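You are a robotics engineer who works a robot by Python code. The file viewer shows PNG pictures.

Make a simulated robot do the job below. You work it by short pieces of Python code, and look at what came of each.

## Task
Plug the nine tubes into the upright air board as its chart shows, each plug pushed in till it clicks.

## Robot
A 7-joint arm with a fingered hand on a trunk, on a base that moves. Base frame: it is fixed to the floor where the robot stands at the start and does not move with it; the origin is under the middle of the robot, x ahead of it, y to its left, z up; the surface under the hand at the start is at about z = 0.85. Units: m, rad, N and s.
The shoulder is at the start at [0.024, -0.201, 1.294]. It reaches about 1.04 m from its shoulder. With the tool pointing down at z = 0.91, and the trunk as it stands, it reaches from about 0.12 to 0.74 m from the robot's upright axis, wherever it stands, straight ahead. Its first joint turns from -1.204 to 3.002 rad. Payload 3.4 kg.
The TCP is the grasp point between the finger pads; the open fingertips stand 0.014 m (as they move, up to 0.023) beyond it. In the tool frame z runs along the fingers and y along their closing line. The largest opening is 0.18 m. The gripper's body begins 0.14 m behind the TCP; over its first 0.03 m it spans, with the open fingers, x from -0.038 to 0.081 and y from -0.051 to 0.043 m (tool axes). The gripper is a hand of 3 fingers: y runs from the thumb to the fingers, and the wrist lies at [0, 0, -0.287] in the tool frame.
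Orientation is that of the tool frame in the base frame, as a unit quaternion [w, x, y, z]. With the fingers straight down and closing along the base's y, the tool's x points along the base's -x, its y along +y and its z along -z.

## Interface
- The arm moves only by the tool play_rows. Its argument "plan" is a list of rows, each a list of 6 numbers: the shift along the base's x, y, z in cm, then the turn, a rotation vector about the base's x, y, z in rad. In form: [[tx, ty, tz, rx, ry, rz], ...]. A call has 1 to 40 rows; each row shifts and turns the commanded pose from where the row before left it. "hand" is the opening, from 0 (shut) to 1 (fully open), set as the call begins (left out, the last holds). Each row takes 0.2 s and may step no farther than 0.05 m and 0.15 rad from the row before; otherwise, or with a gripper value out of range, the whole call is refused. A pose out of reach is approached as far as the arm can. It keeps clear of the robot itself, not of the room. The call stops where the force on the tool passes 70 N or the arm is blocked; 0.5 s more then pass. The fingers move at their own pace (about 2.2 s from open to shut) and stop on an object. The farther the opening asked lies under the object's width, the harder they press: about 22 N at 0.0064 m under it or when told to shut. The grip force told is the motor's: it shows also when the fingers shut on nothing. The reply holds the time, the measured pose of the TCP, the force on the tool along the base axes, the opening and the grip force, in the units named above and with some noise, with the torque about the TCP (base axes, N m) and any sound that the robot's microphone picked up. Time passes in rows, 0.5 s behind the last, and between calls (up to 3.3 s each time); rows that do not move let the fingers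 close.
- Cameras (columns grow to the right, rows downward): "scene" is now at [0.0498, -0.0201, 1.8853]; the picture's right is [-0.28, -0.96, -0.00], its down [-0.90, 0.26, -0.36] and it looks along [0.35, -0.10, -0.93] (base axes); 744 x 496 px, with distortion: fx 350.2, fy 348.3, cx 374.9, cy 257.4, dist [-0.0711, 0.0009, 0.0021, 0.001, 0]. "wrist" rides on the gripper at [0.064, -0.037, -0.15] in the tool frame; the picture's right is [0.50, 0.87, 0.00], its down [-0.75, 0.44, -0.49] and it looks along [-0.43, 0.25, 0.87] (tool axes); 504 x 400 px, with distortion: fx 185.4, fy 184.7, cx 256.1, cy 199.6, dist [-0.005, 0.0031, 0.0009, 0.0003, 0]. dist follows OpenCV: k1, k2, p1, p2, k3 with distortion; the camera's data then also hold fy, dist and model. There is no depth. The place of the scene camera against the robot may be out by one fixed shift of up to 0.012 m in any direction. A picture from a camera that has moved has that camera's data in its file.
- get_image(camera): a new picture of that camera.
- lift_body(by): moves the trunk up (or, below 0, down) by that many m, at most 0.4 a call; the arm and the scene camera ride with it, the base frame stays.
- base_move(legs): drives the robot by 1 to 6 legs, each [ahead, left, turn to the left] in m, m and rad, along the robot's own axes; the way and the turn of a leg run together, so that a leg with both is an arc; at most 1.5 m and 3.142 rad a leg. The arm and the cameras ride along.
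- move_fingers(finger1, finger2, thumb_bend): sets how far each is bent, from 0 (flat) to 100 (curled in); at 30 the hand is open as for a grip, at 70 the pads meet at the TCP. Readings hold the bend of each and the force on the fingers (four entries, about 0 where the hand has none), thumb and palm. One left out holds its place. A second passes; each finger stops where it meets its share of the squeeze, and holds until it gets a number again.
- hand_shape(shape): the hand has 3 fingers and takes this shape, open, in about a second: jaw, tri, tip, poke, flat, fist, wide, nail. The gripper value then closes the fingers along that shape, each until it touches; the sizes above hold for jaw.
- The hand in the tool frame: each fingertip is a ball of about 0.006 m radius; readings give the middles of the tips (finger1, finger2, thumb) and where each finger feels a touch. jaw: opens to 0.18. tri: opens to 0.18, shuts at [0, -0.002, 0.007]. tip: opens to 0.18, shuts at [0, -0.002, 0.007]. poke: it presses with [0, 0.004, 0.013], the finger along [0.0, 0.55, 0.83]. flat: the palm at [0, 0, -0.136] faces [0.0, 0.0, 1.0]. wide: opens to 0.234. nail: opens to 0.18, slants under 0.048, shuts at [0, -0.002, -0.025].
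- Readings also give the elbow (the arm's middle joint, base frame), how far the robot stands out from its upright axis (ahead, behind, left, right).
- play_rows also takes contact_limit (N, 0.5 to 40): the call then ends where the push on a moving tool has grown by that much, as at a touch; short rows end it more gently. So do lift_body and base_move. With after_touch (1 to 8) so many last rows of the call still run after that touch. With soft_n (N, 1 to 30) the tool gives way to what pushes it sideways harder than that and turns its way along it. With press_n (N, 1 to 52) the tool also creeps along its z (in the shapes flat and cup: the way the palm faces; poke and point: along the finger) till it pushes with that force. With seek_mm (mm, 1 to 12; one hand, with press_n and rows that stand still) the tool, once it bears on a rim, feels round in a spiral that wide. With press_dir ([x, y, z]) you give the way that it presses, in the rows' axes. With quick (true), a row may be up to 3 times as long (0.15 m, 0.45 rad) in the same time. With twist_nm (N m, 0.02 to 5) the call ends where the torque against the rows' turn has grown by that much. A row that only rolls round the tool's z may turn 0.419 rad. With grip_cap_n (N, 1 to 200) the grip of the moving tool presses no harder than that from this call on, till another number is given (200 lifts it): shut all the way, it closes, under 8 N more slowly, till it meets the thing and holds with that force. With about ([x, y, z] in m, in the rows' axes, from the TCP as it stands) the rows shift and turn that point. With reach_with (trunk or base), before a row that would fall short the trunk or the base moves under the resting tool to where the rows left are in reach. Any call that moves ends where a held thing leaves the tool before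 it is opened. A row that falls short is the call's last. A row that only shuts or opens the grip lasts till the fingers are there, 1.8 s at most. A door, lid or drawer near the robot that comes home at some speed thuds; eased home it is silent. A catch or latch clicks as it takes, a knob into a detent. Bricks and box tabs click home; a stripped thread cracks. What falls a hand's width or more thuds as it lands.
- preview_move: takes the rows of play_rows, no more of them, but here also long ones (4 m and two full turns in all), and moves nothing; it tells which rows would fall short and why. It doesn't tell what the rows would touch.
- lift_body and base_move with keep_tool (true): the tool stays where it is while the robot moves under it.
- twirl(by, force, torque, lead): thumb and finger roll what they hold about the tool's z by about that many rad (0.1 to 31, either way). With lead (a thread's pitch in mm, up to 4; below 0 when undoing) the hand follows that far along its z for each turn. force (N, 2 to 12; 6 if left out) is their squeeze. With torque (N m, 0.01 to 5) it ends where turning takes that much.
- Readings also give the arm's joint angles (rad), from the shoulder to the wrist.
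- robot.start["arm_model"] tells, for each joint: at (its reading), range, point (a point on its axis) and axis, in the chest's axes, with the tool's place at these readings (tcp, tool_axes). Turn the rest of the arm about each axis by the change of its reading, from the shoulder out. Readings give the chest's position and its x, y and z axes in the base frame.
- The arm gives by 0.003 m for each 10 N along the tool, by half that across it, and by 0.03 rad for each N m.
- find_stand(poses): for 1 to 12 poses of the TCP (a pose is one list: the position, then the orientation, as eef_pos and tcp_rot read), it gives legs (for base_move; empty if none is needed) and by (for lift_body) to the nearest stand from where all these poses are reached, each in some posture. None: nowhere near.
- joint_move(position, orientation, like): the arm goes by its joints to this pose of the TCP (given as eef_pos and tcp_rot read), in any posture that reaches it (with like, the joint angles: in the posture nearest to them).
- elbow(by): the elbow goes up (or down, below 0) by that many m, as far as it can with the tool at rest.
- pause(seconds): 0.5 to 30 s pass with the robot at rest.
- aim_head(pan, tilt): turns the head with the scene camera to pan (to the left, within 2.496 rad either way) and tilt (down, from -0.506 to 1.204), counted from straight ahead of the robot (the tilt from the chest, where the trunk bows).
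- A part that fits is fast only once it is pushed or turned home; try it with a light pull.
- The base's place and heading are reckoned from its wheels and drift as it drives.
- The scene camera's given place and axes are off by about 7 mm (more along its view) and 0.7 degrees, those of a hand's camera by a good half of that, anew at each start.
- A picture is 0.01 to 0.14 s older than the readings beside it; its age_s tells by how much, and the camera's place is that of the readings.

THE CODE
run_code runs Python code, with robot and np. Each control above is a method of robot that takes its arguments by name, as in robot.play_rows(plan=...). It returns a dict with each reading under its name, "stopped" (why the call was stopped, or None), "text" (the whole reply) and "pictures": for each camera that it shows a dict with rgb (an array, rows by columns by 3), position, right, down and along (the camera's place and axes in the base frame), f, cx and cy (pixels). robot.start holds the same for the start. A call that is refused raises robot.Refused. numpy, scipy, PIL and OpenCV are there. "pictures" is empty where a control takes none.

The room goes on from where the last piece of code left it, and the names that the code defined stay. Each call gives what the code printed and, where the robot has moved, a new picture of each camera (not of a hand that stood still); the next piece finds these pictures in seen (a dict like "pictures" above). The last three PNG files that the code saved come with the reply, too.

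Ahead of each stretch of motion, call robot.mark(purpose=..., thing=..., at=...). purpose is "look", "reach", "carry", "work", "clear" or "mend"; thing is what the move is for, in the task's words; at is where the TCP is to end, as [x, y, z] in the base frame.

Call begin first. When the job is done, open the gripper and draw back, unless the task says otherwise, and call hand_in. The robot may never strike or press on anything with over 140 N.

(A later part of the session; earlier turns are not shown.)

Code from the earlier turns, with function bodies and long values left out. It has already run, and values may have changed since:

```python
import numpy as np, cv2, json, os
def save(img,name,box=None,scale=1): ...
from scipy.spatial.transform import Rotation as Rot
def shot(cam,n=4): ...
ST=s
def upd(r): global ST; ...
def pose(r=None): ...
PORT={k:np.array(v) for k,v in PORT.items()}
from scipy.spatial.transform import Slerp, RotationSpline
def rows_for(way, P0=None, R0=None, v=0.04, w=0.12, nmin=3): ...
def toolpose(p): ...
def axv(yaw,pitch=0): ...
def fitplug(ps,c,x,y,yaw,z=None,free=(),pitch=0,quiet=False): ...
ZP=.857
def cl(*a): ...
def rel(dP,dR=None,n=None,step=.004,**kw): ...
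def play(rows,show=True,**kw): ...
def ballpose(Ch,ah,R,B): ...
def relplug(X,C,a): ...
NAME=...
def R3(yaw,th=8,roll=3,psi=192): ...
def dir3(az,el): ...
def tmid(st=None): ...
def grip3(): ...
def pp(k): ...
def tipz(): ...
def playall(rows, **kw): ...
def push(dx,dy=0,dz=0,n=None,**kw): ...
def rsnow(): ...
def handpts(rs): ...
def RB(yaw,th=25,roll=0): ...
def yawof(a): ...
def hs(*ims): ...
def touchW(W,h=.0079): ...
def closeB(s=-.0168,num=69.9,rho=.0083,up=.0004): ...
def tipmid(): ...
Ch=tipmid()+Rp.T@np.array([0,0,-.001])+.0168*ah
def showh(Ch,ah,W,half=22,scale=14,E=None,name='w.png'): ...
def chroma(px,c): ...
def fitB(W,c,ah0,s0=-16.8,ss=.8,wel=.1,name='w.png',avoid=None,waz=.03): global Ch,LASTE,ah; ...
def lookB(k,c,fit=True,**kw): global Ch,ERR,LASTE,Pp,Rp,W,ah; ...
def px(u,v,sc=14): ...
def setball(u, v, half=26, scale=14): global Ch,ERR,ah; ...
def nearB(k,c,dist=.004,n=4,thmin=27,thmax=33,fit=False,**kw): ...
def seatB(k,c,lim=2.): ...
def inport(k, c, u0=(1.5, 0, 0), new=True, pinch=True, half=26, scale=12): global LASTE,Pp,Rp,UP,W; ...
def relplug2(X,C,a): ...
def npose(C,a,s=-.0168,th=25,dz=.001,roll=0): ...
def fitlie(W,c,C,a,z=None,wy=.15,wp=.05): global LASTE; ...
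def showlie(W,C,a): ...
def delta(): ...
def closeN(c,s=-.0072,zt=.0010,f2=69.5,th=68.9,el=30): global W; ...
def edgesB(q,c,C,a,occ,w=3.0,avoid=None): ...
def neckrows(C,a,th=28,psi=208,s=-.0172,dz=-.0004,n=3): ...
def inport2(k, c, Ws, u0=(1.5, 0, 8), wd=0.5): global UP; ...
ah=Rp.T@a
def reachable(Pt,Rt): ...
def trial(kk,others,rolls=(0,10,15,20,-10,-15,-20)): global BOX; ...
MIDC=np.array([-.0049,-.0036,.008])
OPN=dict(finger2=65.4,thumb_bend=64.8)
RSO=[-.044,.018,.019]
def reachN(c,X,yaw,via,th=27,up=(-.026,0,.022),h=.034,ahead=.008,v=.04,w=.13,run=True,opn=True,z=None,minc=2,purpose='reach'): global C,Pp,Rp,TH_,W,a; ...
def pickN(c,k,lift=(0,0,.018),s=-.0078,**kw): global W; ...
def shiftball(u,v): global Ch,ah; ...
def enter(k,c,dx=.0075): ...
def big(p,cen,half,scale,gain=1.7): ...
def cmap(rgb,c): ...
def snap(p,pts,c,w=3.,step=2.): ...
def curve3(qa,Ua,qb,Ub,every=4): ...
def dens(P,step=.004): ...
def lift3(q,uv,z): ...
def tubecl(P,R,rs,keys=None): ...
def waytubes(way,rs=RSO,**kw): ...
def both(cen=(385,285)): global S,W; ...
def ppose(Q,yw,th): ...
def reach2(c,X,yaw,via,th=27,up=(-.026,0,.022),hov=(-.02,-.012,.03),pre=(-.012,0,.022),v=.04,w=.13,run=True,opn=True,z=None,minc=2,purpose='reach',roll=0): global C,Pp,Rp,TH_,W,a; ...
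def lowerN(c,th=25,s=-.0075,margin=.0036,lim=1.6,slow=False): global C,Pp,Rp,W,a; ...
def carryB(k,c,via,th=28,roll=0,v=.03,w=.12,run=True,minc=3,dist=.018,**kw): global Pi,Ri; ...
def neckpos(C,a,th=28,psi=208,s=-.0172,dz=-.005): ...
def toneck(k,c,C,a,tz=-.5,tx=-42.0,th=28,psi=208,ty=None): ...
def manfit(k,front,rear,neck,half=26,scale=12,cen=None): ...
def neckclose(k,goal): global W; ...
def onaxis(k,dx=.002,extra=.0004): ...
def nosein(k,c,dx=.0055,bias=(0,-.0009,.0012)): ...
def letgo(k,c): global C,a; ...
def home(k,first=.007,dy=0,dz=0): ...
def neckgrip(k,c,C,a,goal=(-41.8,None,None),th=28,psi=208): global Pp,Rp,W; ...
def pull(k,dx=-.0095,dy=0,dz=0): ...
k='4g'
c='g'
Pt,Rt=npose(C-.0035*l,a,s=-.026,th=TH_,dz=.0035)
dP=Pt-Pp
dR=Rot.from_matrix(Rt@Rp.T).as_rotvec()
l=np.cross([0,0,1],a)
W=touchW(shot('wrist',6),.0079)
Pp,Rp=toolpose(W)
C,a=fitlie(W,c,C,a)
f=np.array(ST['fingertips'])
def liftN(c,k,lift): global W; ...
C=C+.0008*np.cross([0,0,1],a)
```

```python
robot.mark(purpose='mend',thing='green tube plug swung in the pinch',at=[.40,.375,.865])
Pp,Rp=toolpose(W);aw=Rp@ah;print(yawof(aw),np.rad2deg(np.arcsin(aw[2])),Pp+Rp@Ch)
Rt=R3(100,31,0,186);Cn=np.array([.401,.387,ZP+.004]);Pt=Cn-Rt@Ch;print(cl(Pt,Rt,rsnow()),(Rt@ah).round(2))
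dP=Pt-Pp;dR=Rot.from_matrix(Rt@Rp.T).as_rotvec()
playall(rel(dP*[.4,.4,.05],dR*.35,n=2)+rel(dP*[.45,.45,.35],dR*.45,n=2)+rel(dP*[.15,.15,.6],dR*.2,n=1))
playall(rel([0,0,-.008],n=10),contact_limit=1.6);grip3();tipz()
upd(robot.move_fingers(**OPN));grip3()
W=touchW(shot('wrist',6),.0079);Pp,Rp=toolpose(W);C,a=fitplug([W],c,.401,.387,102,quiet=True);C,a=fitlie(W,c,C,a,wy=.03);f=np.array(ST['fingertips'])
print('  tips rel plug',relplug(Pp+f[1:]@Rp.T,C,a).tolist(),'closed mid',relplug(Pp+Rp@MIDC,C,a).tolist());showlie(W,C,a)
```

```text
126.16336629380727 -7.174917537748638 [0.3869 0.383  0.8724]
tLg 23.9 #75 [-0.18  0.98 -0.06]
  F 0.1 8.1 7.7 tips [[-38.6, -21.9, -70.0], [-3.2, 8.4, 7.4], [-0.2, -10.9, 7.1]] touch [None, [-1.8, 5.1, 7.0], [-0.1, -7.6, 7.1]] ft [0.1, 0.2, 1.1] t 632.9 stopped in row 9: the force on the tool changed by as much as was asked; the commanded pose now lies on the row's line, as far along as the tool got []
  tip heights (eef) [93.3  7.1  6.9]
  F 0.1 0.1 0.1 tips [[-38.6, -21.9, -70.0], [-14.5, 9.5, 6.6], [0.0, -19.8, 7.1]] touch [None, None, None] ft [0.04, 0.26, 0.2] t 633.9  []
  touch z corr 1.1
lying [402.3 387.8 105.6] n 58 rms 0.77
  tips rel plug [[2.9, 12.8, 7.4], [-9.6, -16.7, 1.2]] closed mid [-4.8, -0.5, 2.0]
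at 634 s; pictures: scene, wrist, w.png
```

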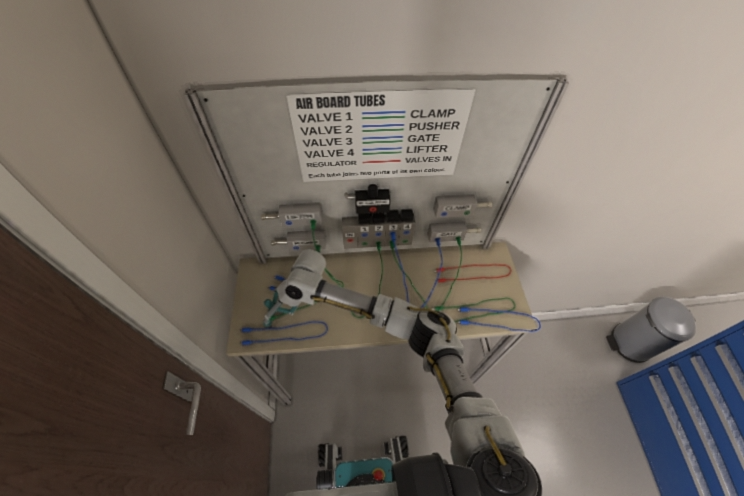

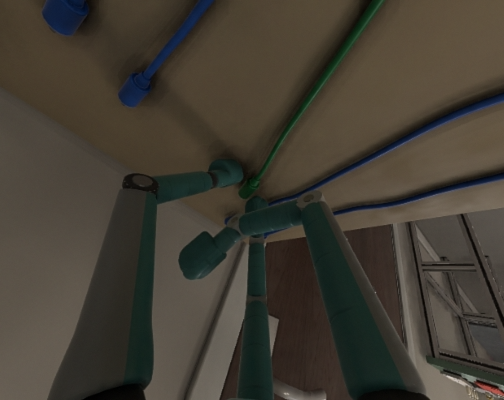

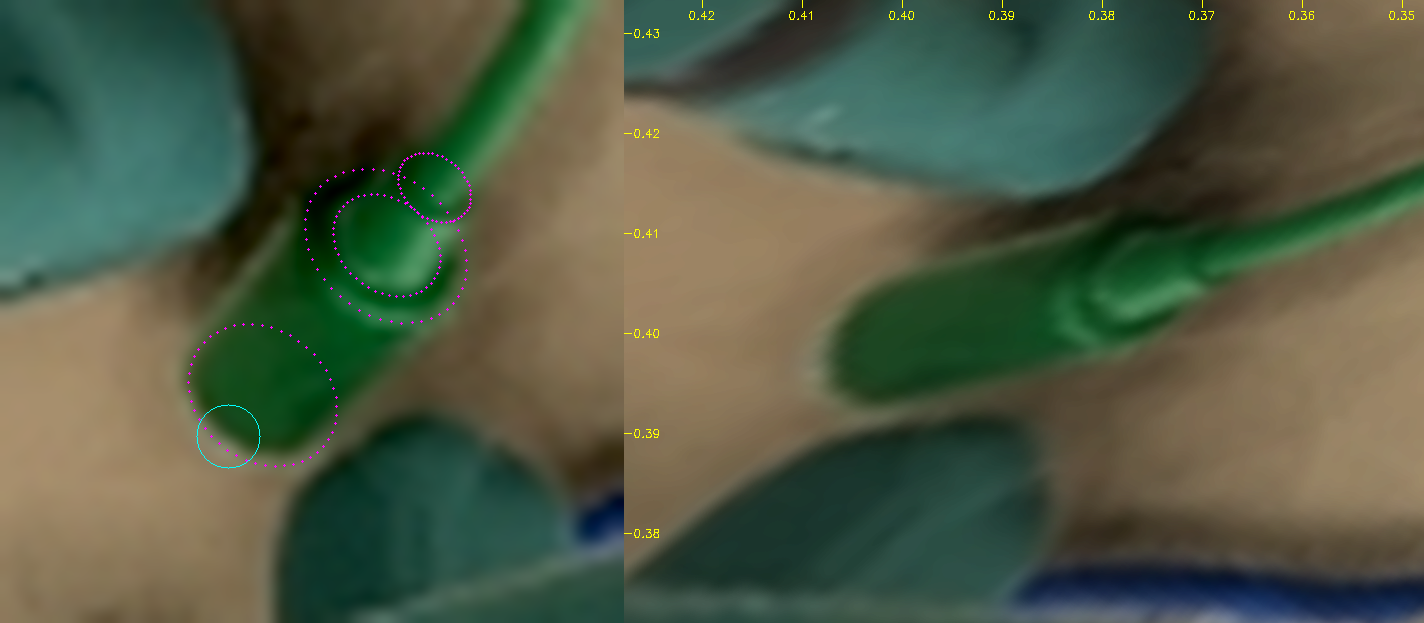

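```python
def lowerN(c,th=25,s=-.0075,margin=.0036,lim=1.6,slow=False):
    global W,C,a,Pp,Rp
    Pt,Rt=npose(C,a,s=s,th=th,dz=margin)
    dP=Pt-Pp;dR=Rot.from_matrix(Rt@Rp.T).as_rotvec();l=np.cross([0,0,1],a);M=np.array([a,l,[0,0,1]]);e=M@dP
    print('  move',(dP*1e3).round(1),np.rad2deg(dR).round(1),cl(Pt,Rt,RSO))
    wts=[([.2,.5,.1],.4),([.35,.4,.27],.45),([.3,.1,.38],.15),([.15,0,.25],0)] if e[0]>0 else [([.4,.4,.1],.4),([.45,.45,.25],.45),([.15,.15,.4],.15),([0,0,.25],0)]
    if e[2]>-.003: wts=[([.15,.15,.7],.15),([.3,.3,.3],.3),([.3,.3,0],.3),([.25,.25,0],.25)]
    rows=sum([rel((e*wv)@M,dR*wr,n=int(np.linalg.norm(dR*wr)/.14)+1) for wv,wr in wts],[])
    if slow: play(rows+rel([0,0,-.0096],n=12),contact_limit=lim,show=False,grip_cap_n=40)
    else:
        play(rows,show=False,grip_cap_n=40);play(rel([0,0,-.0096],n=12),contact_limit=lim,show=False)
    grip3();tipz()
    W=touchW(shot('wrist',6),.0076);Pp,Rp=toolpose(W);C,a=fitlie(W,c,C,a);f=np.array(ST['fingertips'])
    print('  tips rel plug',relplug(Pp+f[1:]@Rp.T,C,a).tolist(),'closed mid',relplug(Pp+Rp@MIDC,C,a).tolist());showlie(W,C,a)
a=axv(104);TH_=29
pickN(c,k,lift=(0,-.003,.018))
```

```text
move [ 2.9 -3.2  1.1] [  0.2 -10.5  22.3] tLg 12.7 #75
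  F 0.0 0.0 1.3 tips [[-38.6, -21.9, -70.0], [-14.5, 9.5, 6.5], [-0.6, -20.2, 8.4]] touch [None, None, [4.8, -21.8, 14.6]] ft [0.0, 0.1, 0.9] t 637.2 stopped in row 8: the force on the tool changed by as much as was asked; the commanded pose now lies on the row's line, as far along as the tool got []
  tip heights (eef) [92.7  8.6  7.3]
  touch z corr 1.2
lying [402.3 388.5 103.6] n 60 rms 0.44
  tips rel plug [[-7.4, 16.8, 2.2], [-5.2, -15.9, 0.9]] closed mid [-8.8, 0.8, -0.5]
  shift [0.5 1.2 1.7]
  F 0.1 10.4 8.1 tips [[-38.6, -21.9, -70.0], [-7.0, 5.6, 8.1], [0.1, -11.4, 6.7]] touch [None, [-6.2, 3.9, 10.2], [-1.2, -8.5, 7.3]] ft [0.26, 0.26, 1.9] t 639.4  []
  tip heights (eef) [95.   7.   8.8]
[100.0, 68.0, 68.0]
inhand az 205.2 el 30.6 pinch at [-7.6  0.8  0.2] ball [-24.6 -13.   22.9] n 31 rms 0.32
  contact offset: forward 0.7 down 1.2 | tips apart 18.5 touches apart 13.7
  F 0.1 7.8 8.1 tips [[-38.6, -21.9, -70.0], [-7.6, 6.3, 8.2], [0.1, -11.4, 6.7]] touch [None, [-4.7, 3.3, 8.8], [-1.4, -7.5, 8.5]] ft [0.0, -0.7, 0.1] t 640.4  []
inhand az 197.0 el 32.3 pinch at [-7.   1.   0.2] ball [-24.3  -9.7  23.1] n 31 rms 0.28
  contact offset: forward -0.0 down 1.4 | tips apart 19.4 touches apart 11.3
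at 640 s; pictures: scene, wrist, w.png
```

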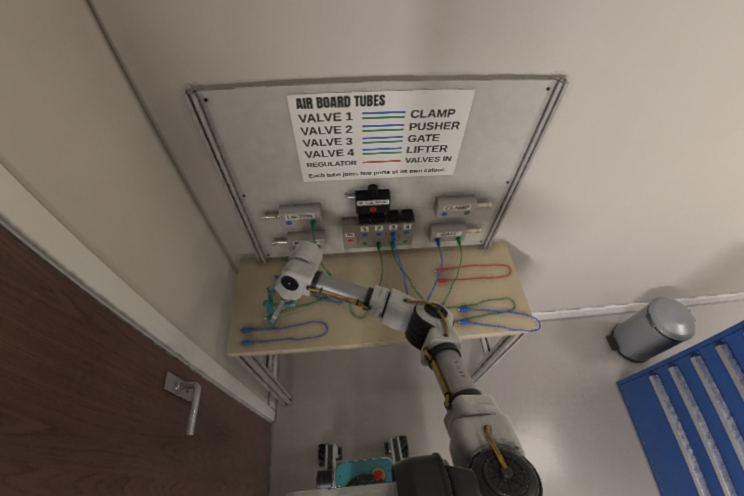

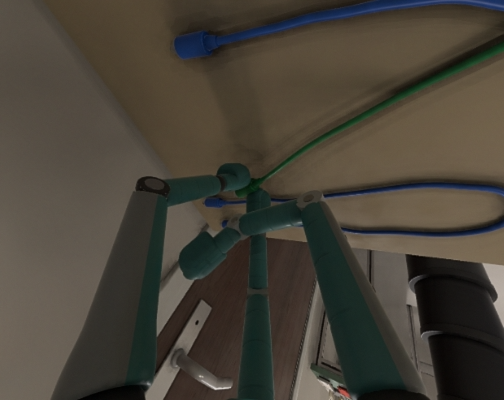

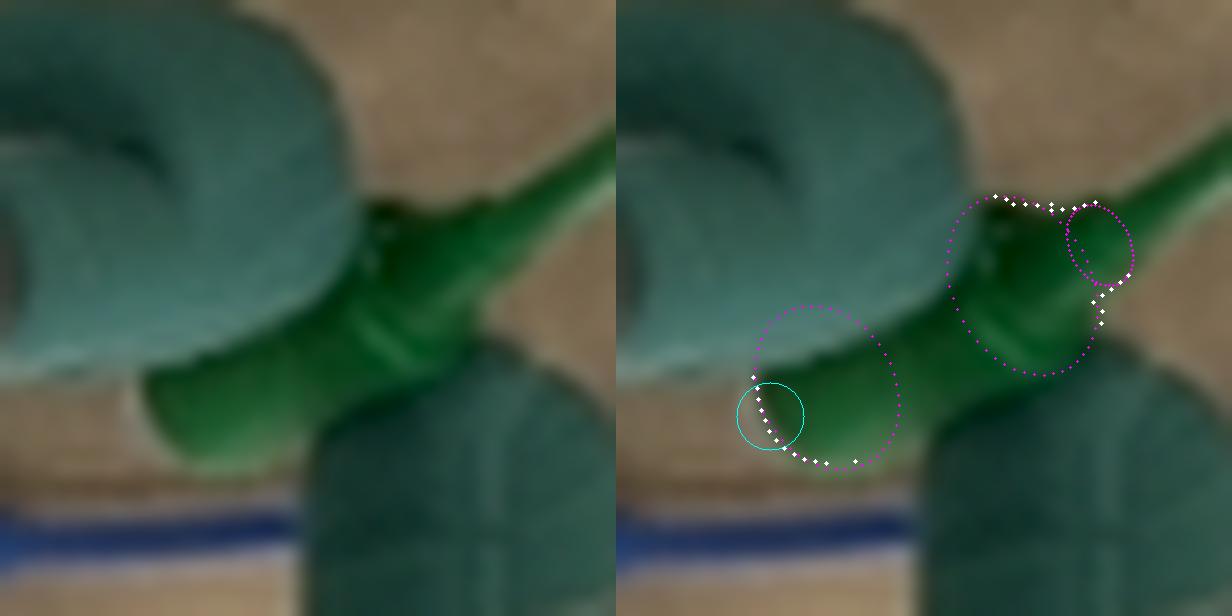

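```python
for psi in (190,197,208):
    for roll in (0,10,20,30):
        R_=R3(0,30,roll,psi);ah_=dir3(psi,30);Ch_=np.array([-.0032,-.002,.0085])+.007*ah_
        o=[]
        for dx in (-.012,0,.008):
            P_=ballpose(Ch_,ah_,R_,PORT[k]+[dx,0,0]);o+=[cl(P_,R_,rsnow()),tubecl(P_,R_,rsnow(),('B2l','G1l','B2r'))]
        P_=PORT[k]+[-.034,0,-.005]-R_@np.array([-.0039,-.0022,.008]);op=[r_+.006 for r_ in rsnow()];op[0]=rsnow()[0]
        print(psi,roll,[x if isinstance(x,str) else min(v_[0] for v_ in x.values()) for x in o],'neck open',cl(P_,R_,op),tubecl(P_,R_,op,('B2l','G1l','B2r')))
```

```text
190 0 ['t3b 1.9 #30', 7.9, 'p3b 1.8 #31', 8.8, 'p3b 1.8 #31', 12.4] neck open p3b -2.9 #31 {'G1l': (23.2, 23), 'B2r': (64.5, 51), 'B2l': (3.5, 31)}
190 10 ['t3b 12.0 #30', 18.0, 't3b 12.8 #30', 18.6, 'valves 8.5 #21', 21.2] neck open t3b 8.5 #30 {'G1l': (26.3, 22), 'B2r': (52.6, 53), 'B2l': (14.3, 30)}
190 20 ['t3b 21.9 #29', 27.4, 'valves 16.5 #21', 28.1, 'valves 8.5 #21', 30.3] neck open t3b 19.0 #30 {'G1l': (28.2, 21), 'B2r': (38.9, 54), 'B2l': (24.7, 29)}
190 30 ['tGb 22.8 #55', 31.4, 'valves 16.5 #21', 29.1, 'valves 8.5 #21', 27.9] neck open tGb 15.7 #55 {'G1l': (30.0, 21), 'B2r': (23.6, 55), 'B2l': (33.6, 29)}
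197 0 ['t3b -1.1 #30', 4.6, 'p3b -2.0 #31', 4.7, 'p3b -2.0 #31', 7.5] neck open p3b -6.0 #31 {'G1l': (21.1, 24), 'B2r': (66.0, 51), 'B2l': (-0.5, 31)}
197 10 ['t3b 8.6 #30', 14.6, 't3b 8.9 #30', 14.8, 'valves 9.3 #21', 17.0] neck open t3b 4.7 #30 {'G1l': (24.8, 22), 'B2r': (54.4, 53), 'B2l': (10.5, 30)}
197 20 ['t3b 18.8 #30', 24.5, 'valves 17.3 #21', 24.9, 'valves 9.3 #21', 26.5] neck open t3b 15.2 #30 {'G1l': (27.0, 21), 'B2r': (40.6, 54), 'B2l': (21.1, 30)}
197 30 ['t3g 25.1 #21', 31.7, 'valves 17.3 #21', 30.9, 'valves 9.3 #21', 29.9] neck open tGb 18.6 #55 {'G1l': (28.7, 21), 'B2r': (25.1, 55), 'B2l': (30.2, 29)}
208 0 ['t3b -4.8 #30', 0.1, 'p3b -5.6 #31', -0.7, 'p3b -7.4 #31', 0.1] neck open t3b -9.2 #31 {'G1l': (18.4, 24), 'B2r': (69.6, 51), 'B2l': (-6.4, 31)}
208 10 ['t3b 4.1 #30', 10.0, 't3b 4.1 #30', 10.1, 'p3b 4.2 #31', 11.0] neck open t3b -0.1 #31 {'G1l': (22.4, 23), 'B2r': (58.4, 52), 'B2l': (5.6, 30)}
208 20 ['t3b 14.1 #30', 20.1, 't3b 14.1 #30', 20.1, 'valves 10.5 #42', 20.7] neck open t3b 10.0 #30 {'G1l': (25.3, 22), 'B2r': (44.9, 54), 'B2l': (15.8, 30)}
208 30 ['t3b 23.6 #29', 28.9, 'valves 18.5 #42', 29.1, 'valves 10.5 #42', 30.0] neck open t3b 19.9 #27 {'G1l': (27.0, 21), 'B2r': (29.4, 55), 'B2l': (25.6, 29)}
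at 640 s; pictures: none, as the robot has not moved
```

```python
carryB(k,c,[((.385,.365,.93),.15),((.375,.27,.99),.45),((.385,.11,1.03),.72),((.425,-.04,1.045),.9),((.485,-.092,1.02),.95)],th=30,roll=16,s0=-6.8,ss=.4,wel=.06,dist=.014,v=.032,run=False)
```

```text
way: 25 rows, least clearance t3b 22.1 #29 at row 22 | every row is in reach
  tubes {'LGl': (22.7, 75, 0)}
at hole t3b 14.8 #30 home valves 7.2 #21 sight [ 0.78  0.4  -0.48]
NOT RUN
at 640 s; pictures: scene, wrist
```

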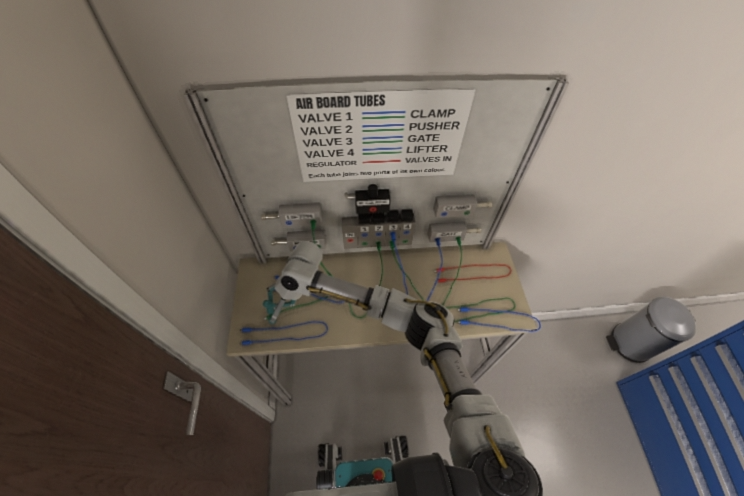

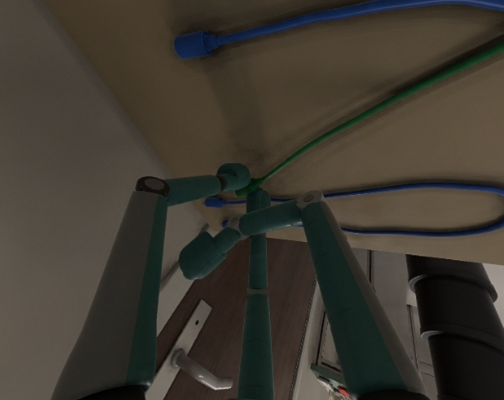

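```python
Ri=R3(0,30,16,yawof(ah)%360);P,R=pose();sl=Slerp([0,1],Rot.from_matrix([R,Ri]))
way=[(np.array(p_),sl(t_).as_matrix()) for p_,t_ in [((.385,.365,.93),.15),((.375,.27,.99),.45),((.385,.11,1.03),.72),((.42,-.02,1.04),.88)]]
playall(rows_for(way,v=.032,w=.12));grip3()
W=shot('wrist',6);S=shot('scene',6)
if tmid() is not None: fitB(W,c,ah,s0=-6.8,ss=.35,wel=.06)
save(big(S,(335,275),(100,70),6),'s.png')
```

```text
F 0.0 7.8 8.1 tips [[-38.6, -21.9, -70.0], [-5.4, 6.6, 7.1], [0.1, -11.4, 6.7]] touch [None, [-4.1, 3.9, 8.0], [-0.7, -8.2, 8.6]] ft [-0.3, 0.3, -0.4] t 645.6  []
inhand az 190.8 el 31.9 pinch at [-7.1  1.   0.1] ball [-24.6  -7.4  22.6] n 32 rms 0.33
origin 235 205 scale 6
at 646 s; pictures: scene, wrist, w.png, s.png
```

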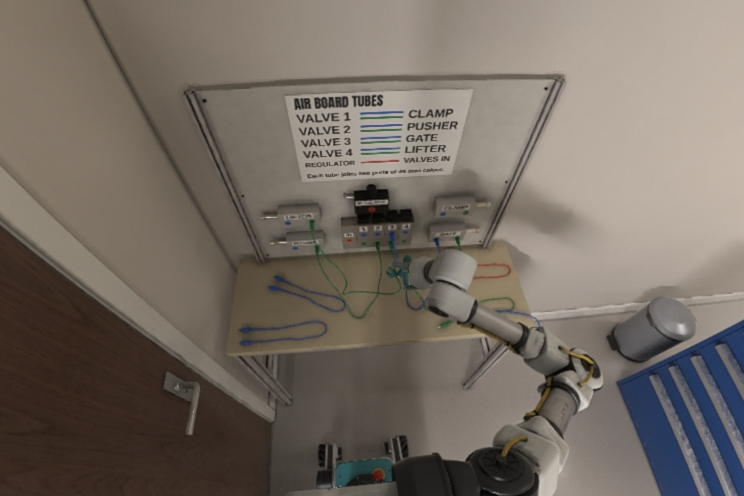

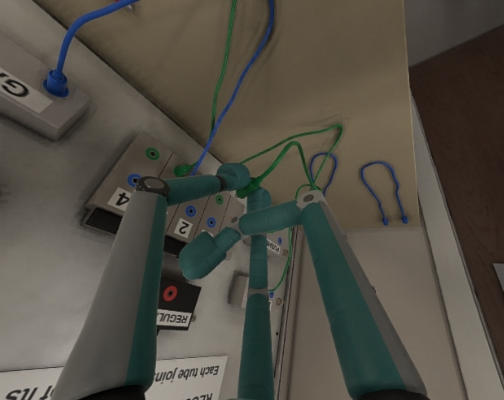

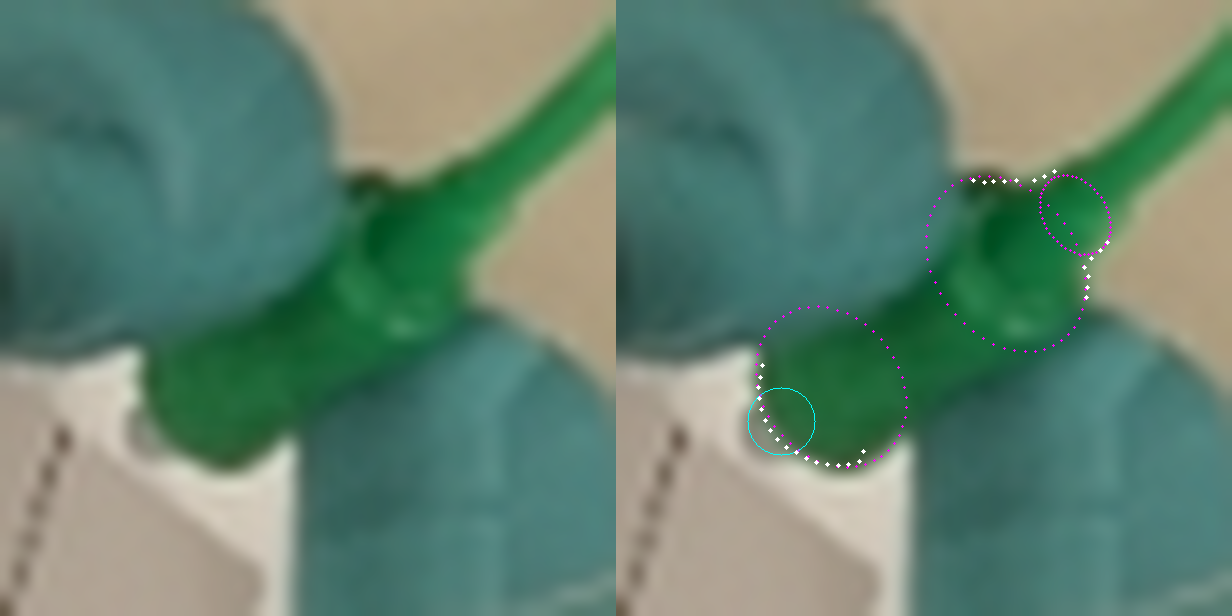

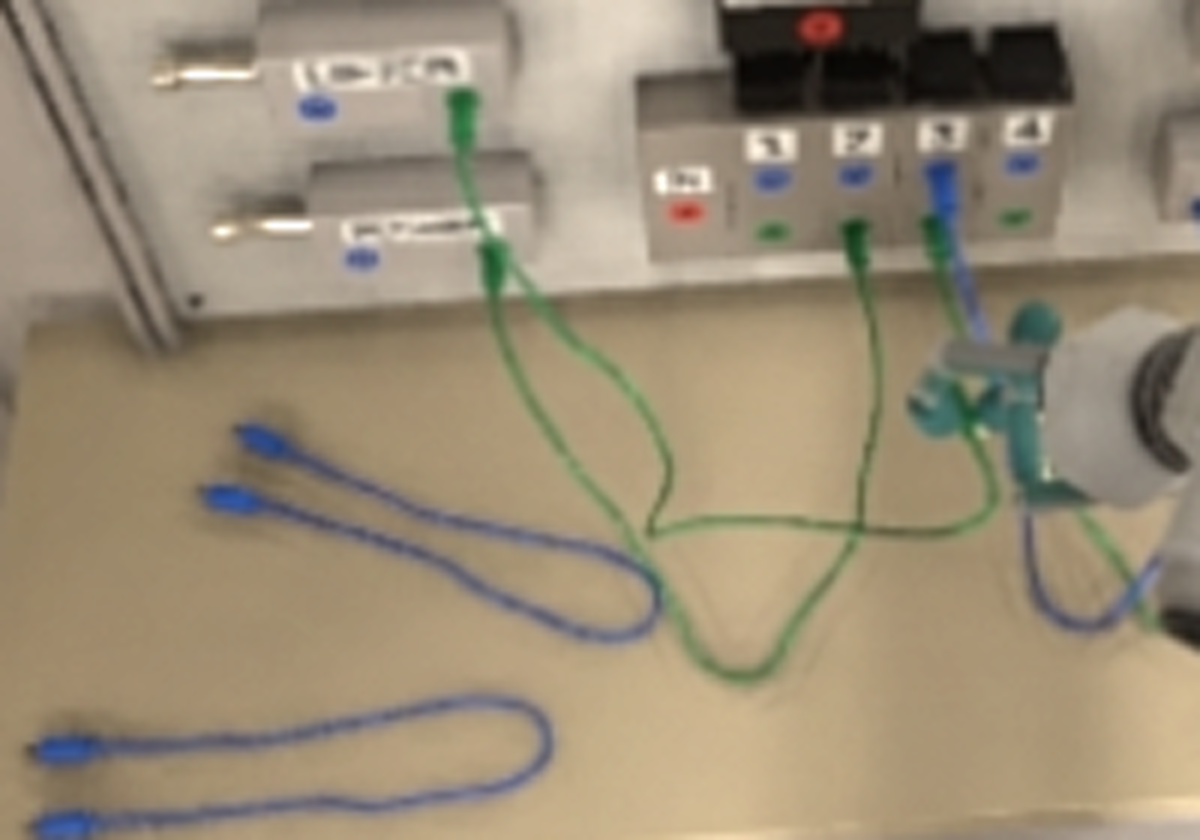

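```python
carryB(k,c,[((.47,-.08,1.03),.7)],th=30,roll=14,s0=-7,ss=.4,wel=.06,dist=.014,v=.028)
```

```text
way: 8 rows, least clearance t3b 23.3 #29 at row 6 | every row is in reach
  tubes {}
at hole t3b 16.3 #30 home valves 7.1 #21 sight [ 0.8   0.35 -0.49]
  F 0.1 7.8 8.0 tips [[-38.6, -21.9, -70.0], [-5.4, 6.6, 7.1], [0.1, -11.4, 6.7]] touch [None, [-4.2, 3.8, 8.3], [-0.7, -8.4, 7.6]] ft [-0.5, 0.3, 0.4] t 647.7  []
[0.852, 0.745, -0.819, 1.885, 0.864, -1.381, -0.852]
portfit n 37 r 9.46 rms 0.24
fixcam ['2b', '4g'] [ 0.75  1.13  1.56  0.05 -0.17  0.07] res px 0.04
inhand az 187.1 el 32.1 pinch at [-6.5  0.3  0.2] ball [-24.5  -5.4  22.1] n 13 rms 0.20
ball-port [-12.7  -1.6   5.8] plug yaw 3.7 pitch -1.1
at 648 s; pictures: scene, wrist, w.png
```

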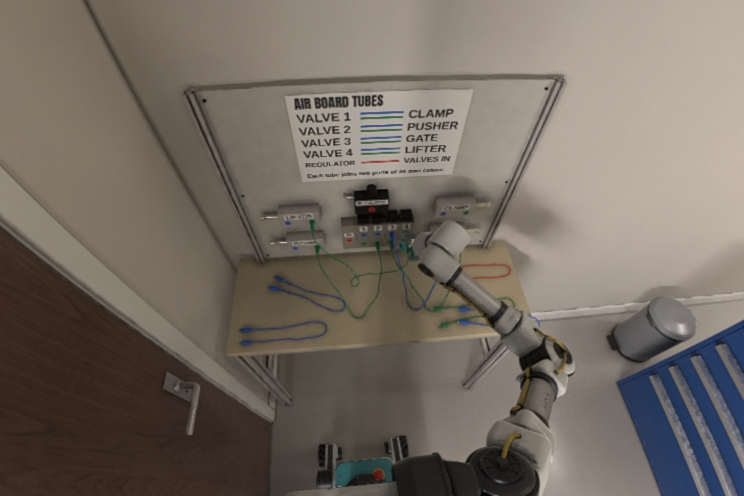

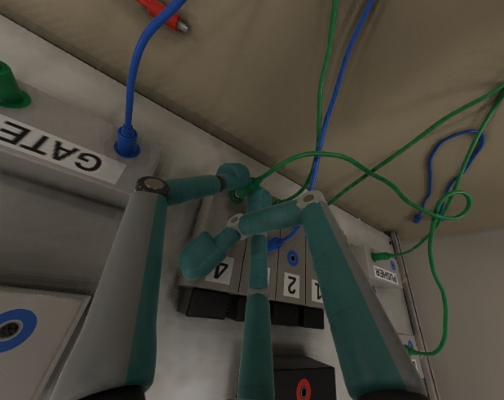

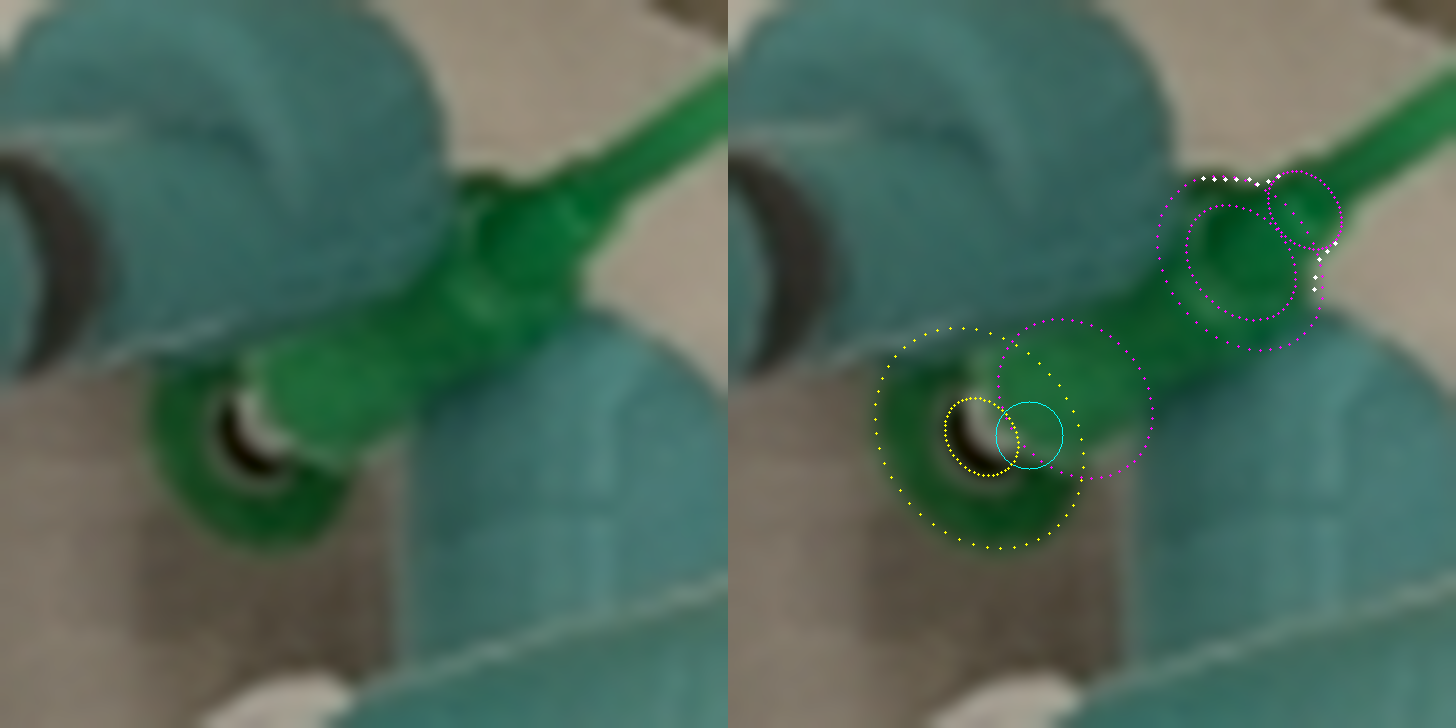

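```python
setball(275,417);nearB(k,c,thmin=27,thmax=33,n=3);pp(k)
```

```text
setball: shift [ 0.2 -2.4  0.5] ball-port [-12.2  -3.8   5. ] yaw -1.2 pitch -2.9
move [ 7.   1.7 -4.9] tilt 32.9 clear 5 mm in valves 13.9 #21
  F 0.1 7.8 7.9 tips [[-38.6, -21.9, -70.0], [-5.4, 6.6, 7.1], [0.1, -11.4, 6.7]] touch [None, [-4.5, 3.2, 8.1], [0.8, -7.6, 8.3]] ft [0.1, -0.1, -1.1] t 648.9  []
portfit n 32 r 9.30 rms 0.13
fixcam ['2b', '4g'] [ 1.25  1.89  1.83  0.12 -0.15  0.03] res px 0.06
ball-port [-5.2 -1.7  1.3] plug yaw 0.1 pitch -0.2
  port - pinch [32.4  1.4 -1.1] tilt 32.5
at 649 s; pictures: scene, wrist, w.png
```

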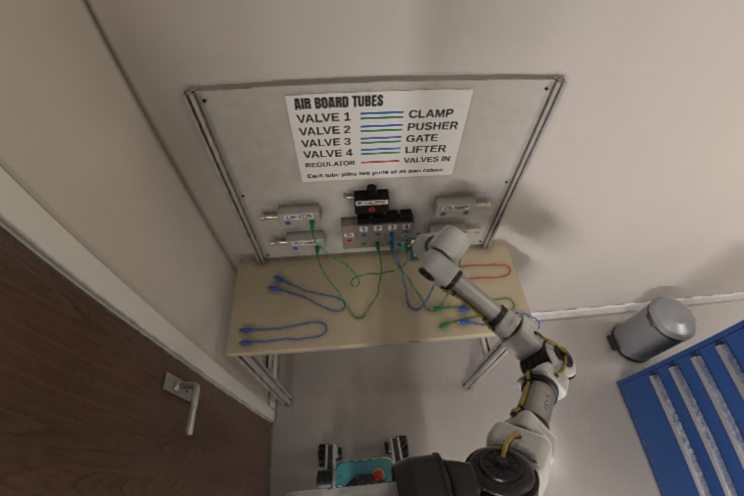

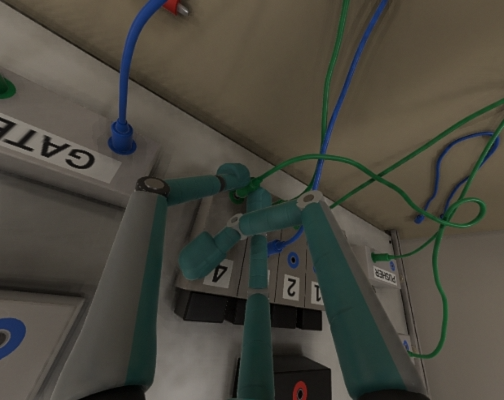

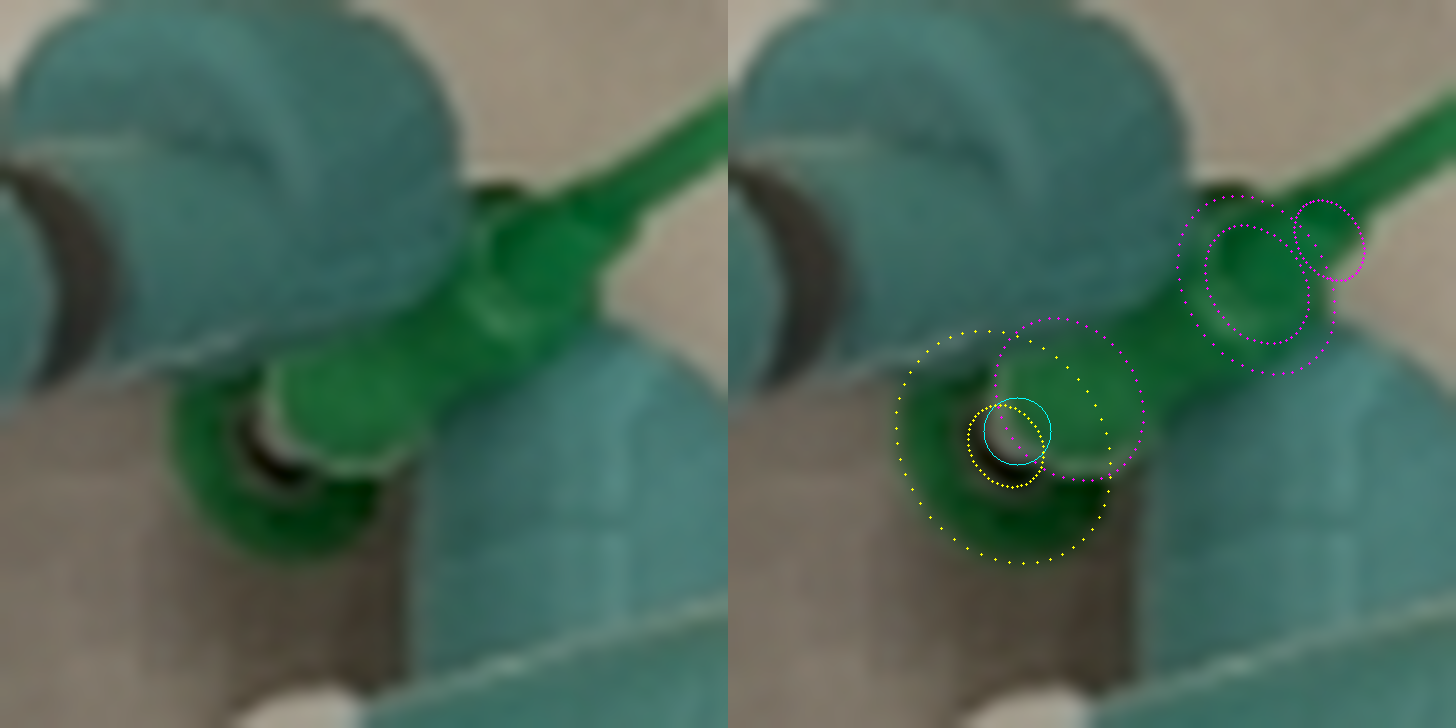

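```python
v=nosein(k,c,dx=.006,bias=(0,.0002,.0014))
```

```text
nose in [ 3.6  1.7 -1.3]
  F 0.1 7.4 8.4 tips [[-38.6, -21.9, -70.0], [-3.6, 7.0, 7.1], [0.1, -11.4, 6.7]] touch [None, [-2.8, 3.3, 8.1], [-0.6, -9.2, 9.5]] ft [-3.6, -1.23, -0.15] t 650.7  []
  contact offset: forward 1.1 down 1.5 | tips apart 18.8 touches apart 12.8
in port: dep -0.0 yaw 0.8 pitch -0.9 n 16 tips rel [[-6.7, 9.9, 4.3], [-6.6, -8.4, 0.0]] pinch [-5.5, 0.4, 0.5]
  port - pinch [25.1 -0.  -0.9] tilt 32.4
at 651 s; pictures: scene, wrist, w.png
```

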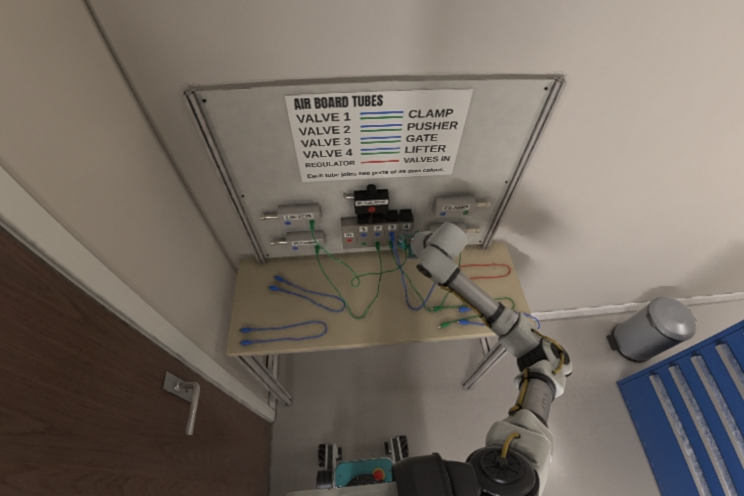

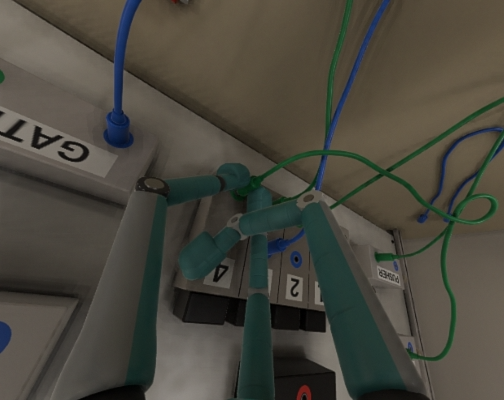

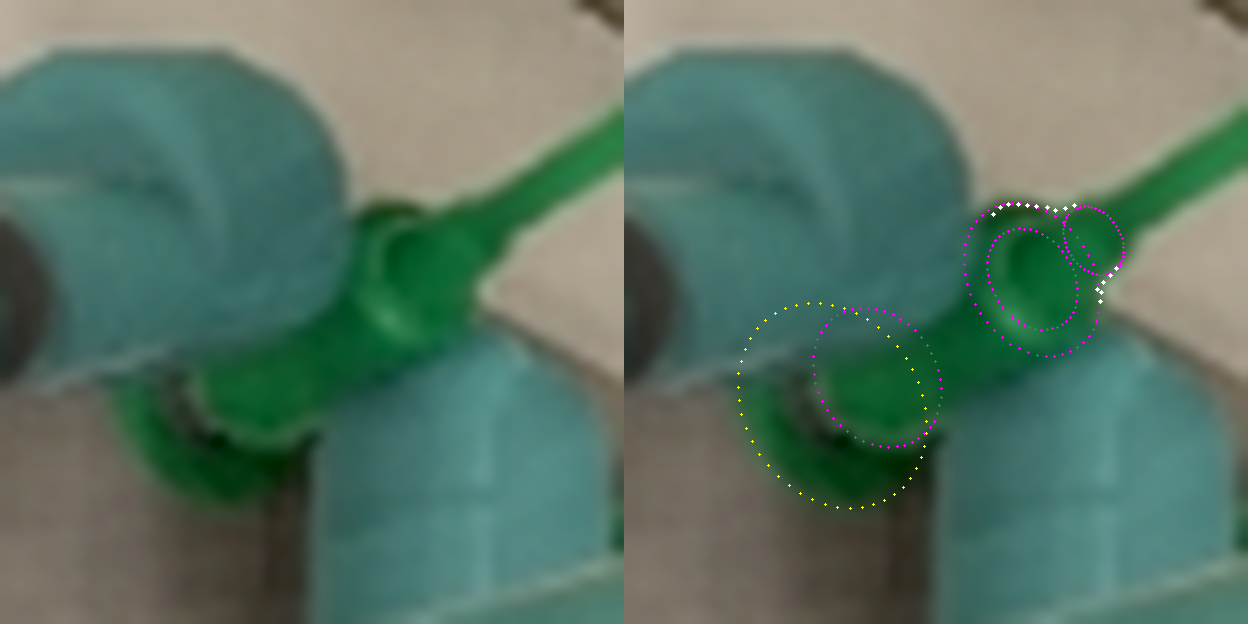

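```python
push(.003,.0002,.0002);delta()
r=inport(k,c,(1.2,0,0),wd=.3);pp(k)
```

```text
F 0.1 7.6 9.0 tips [[-38.6, -21.9, -70.0], [-3.5, 6.6, 6.1], [0.1, -11.4, 6.7]] touch [None, [-0.5, 3.7, 7.9], [-0.1, -7.5, 8.0]] ft [-4.82, -1.45, 0.22] t 651.6  []
  contact offset: forward -0.4 down 2.1 | tips apart 18.4 touches apart 11.2
in port: dep 0.4 yaw 2.4 pitch -1.0 n 16 tips rel [[-5.3, 9.0, 5.6], [-5.1, -8.6, 0.5]] pinch [-5.5, 0.9, 1.1]
  port - pinch [24.6  0.1 -1.5] tilt 32.4
at 652 s; pictures: scene, wrist, w.png
```

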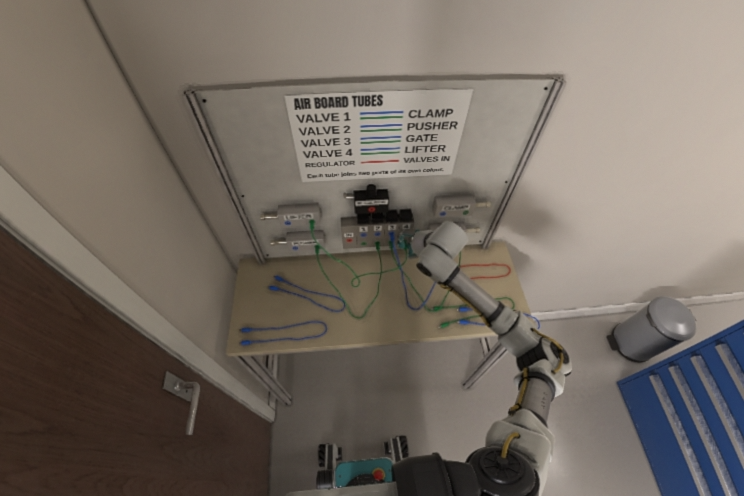

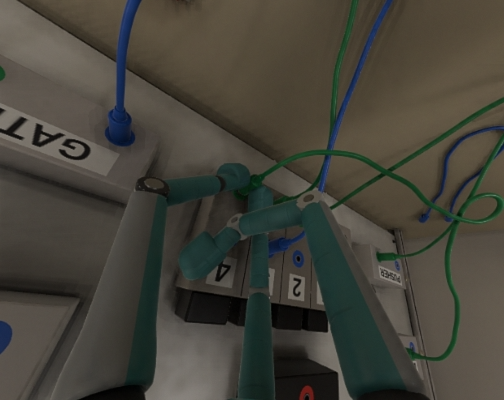

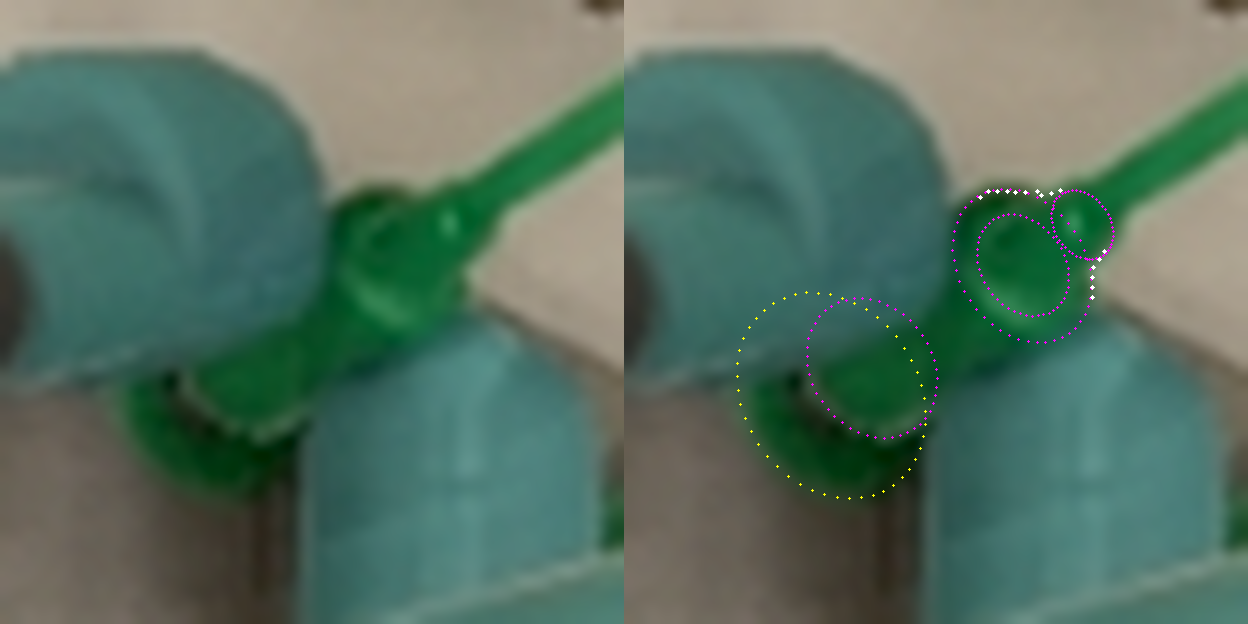

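```python
push(.0022,.0008,-.005,n=3);delta()
r=inport(k,c,(1.8,0,6),wd=.3);pp(k)
```

```text
F 0.1 8.8 9.8 tips [[-38.6, -21.9, -70.0], [-2.6, 6.3, 5.4], [0.1, -11.4, 6.7]] touch [None, [0.5, 4.2, 6.3], [0.1, -9.0, 7.9]] ft [-7.27, -1.55, 2.42] t 652.7  []
  contact offset: forward -0.7 down 1.7 | tips apart 18.0 touches apart 13.3
in port: dep 0.9 yaw 1.7 pitch 6.7 n 20 tips rel [[-4.2, 8.9, 4.6], [-3.4, -8.2, -0.6]] pinch [-4.7, 0.6, 0.4]
  port - pinch [23.3  0.1  2.4] tilt 32.5
at 653 s; pictures: scene, wrist, w.png
```

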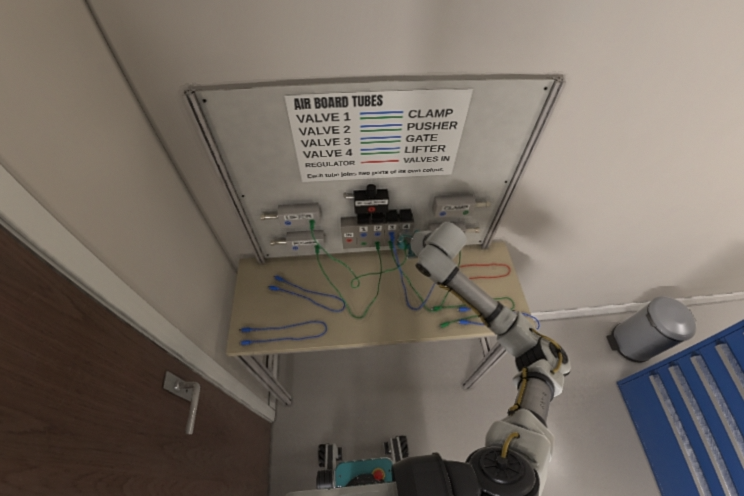

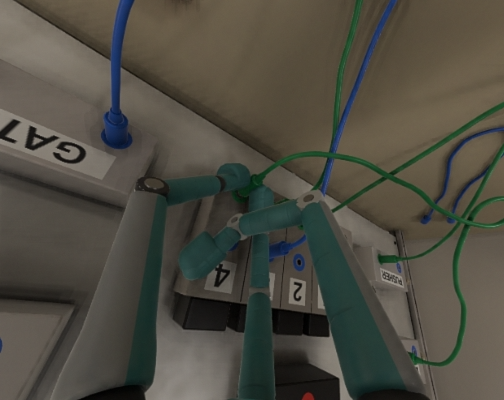

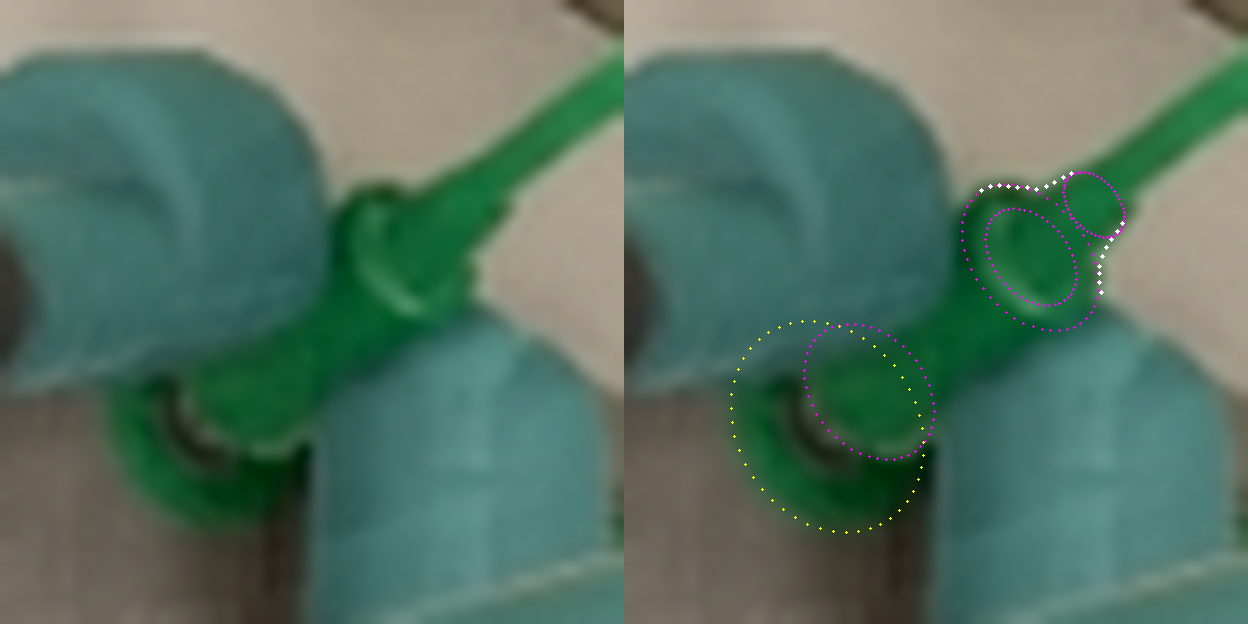

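```python
push(0,0,.0022,n=2);delta()
r=inport(k,c,(1.8,0,3),wd=.3);pp(k)
```

```text
F 0.1 8.2 9.3 tips [[-38.6, -21.9, -70.0], [-2.6, 6.3, 5.4], [0.1, -11.4, 6.7]] touch [None, [0.1, 4.4, 7.9], [0.6, -8.0, 8.5]] ft [-6.49, -1.2, 1.14] t 653.6  []
  contact offset: forward -0.3 down 2.7 | tips apart 18.0 touches apart 12.4
in port: dep 1.1 yaw 1.2 pitch 7.5 n 22 tips rel [[-4.7, 8.5, 5.5], [-3.8, -8.6, 0.2]] pinch [-4.8, 1.1, 0.4]
  port - pinch [23.1 -0.5  2.8] tilt 32.4
at 654 s; pictures: scene, wrist, w.png
```

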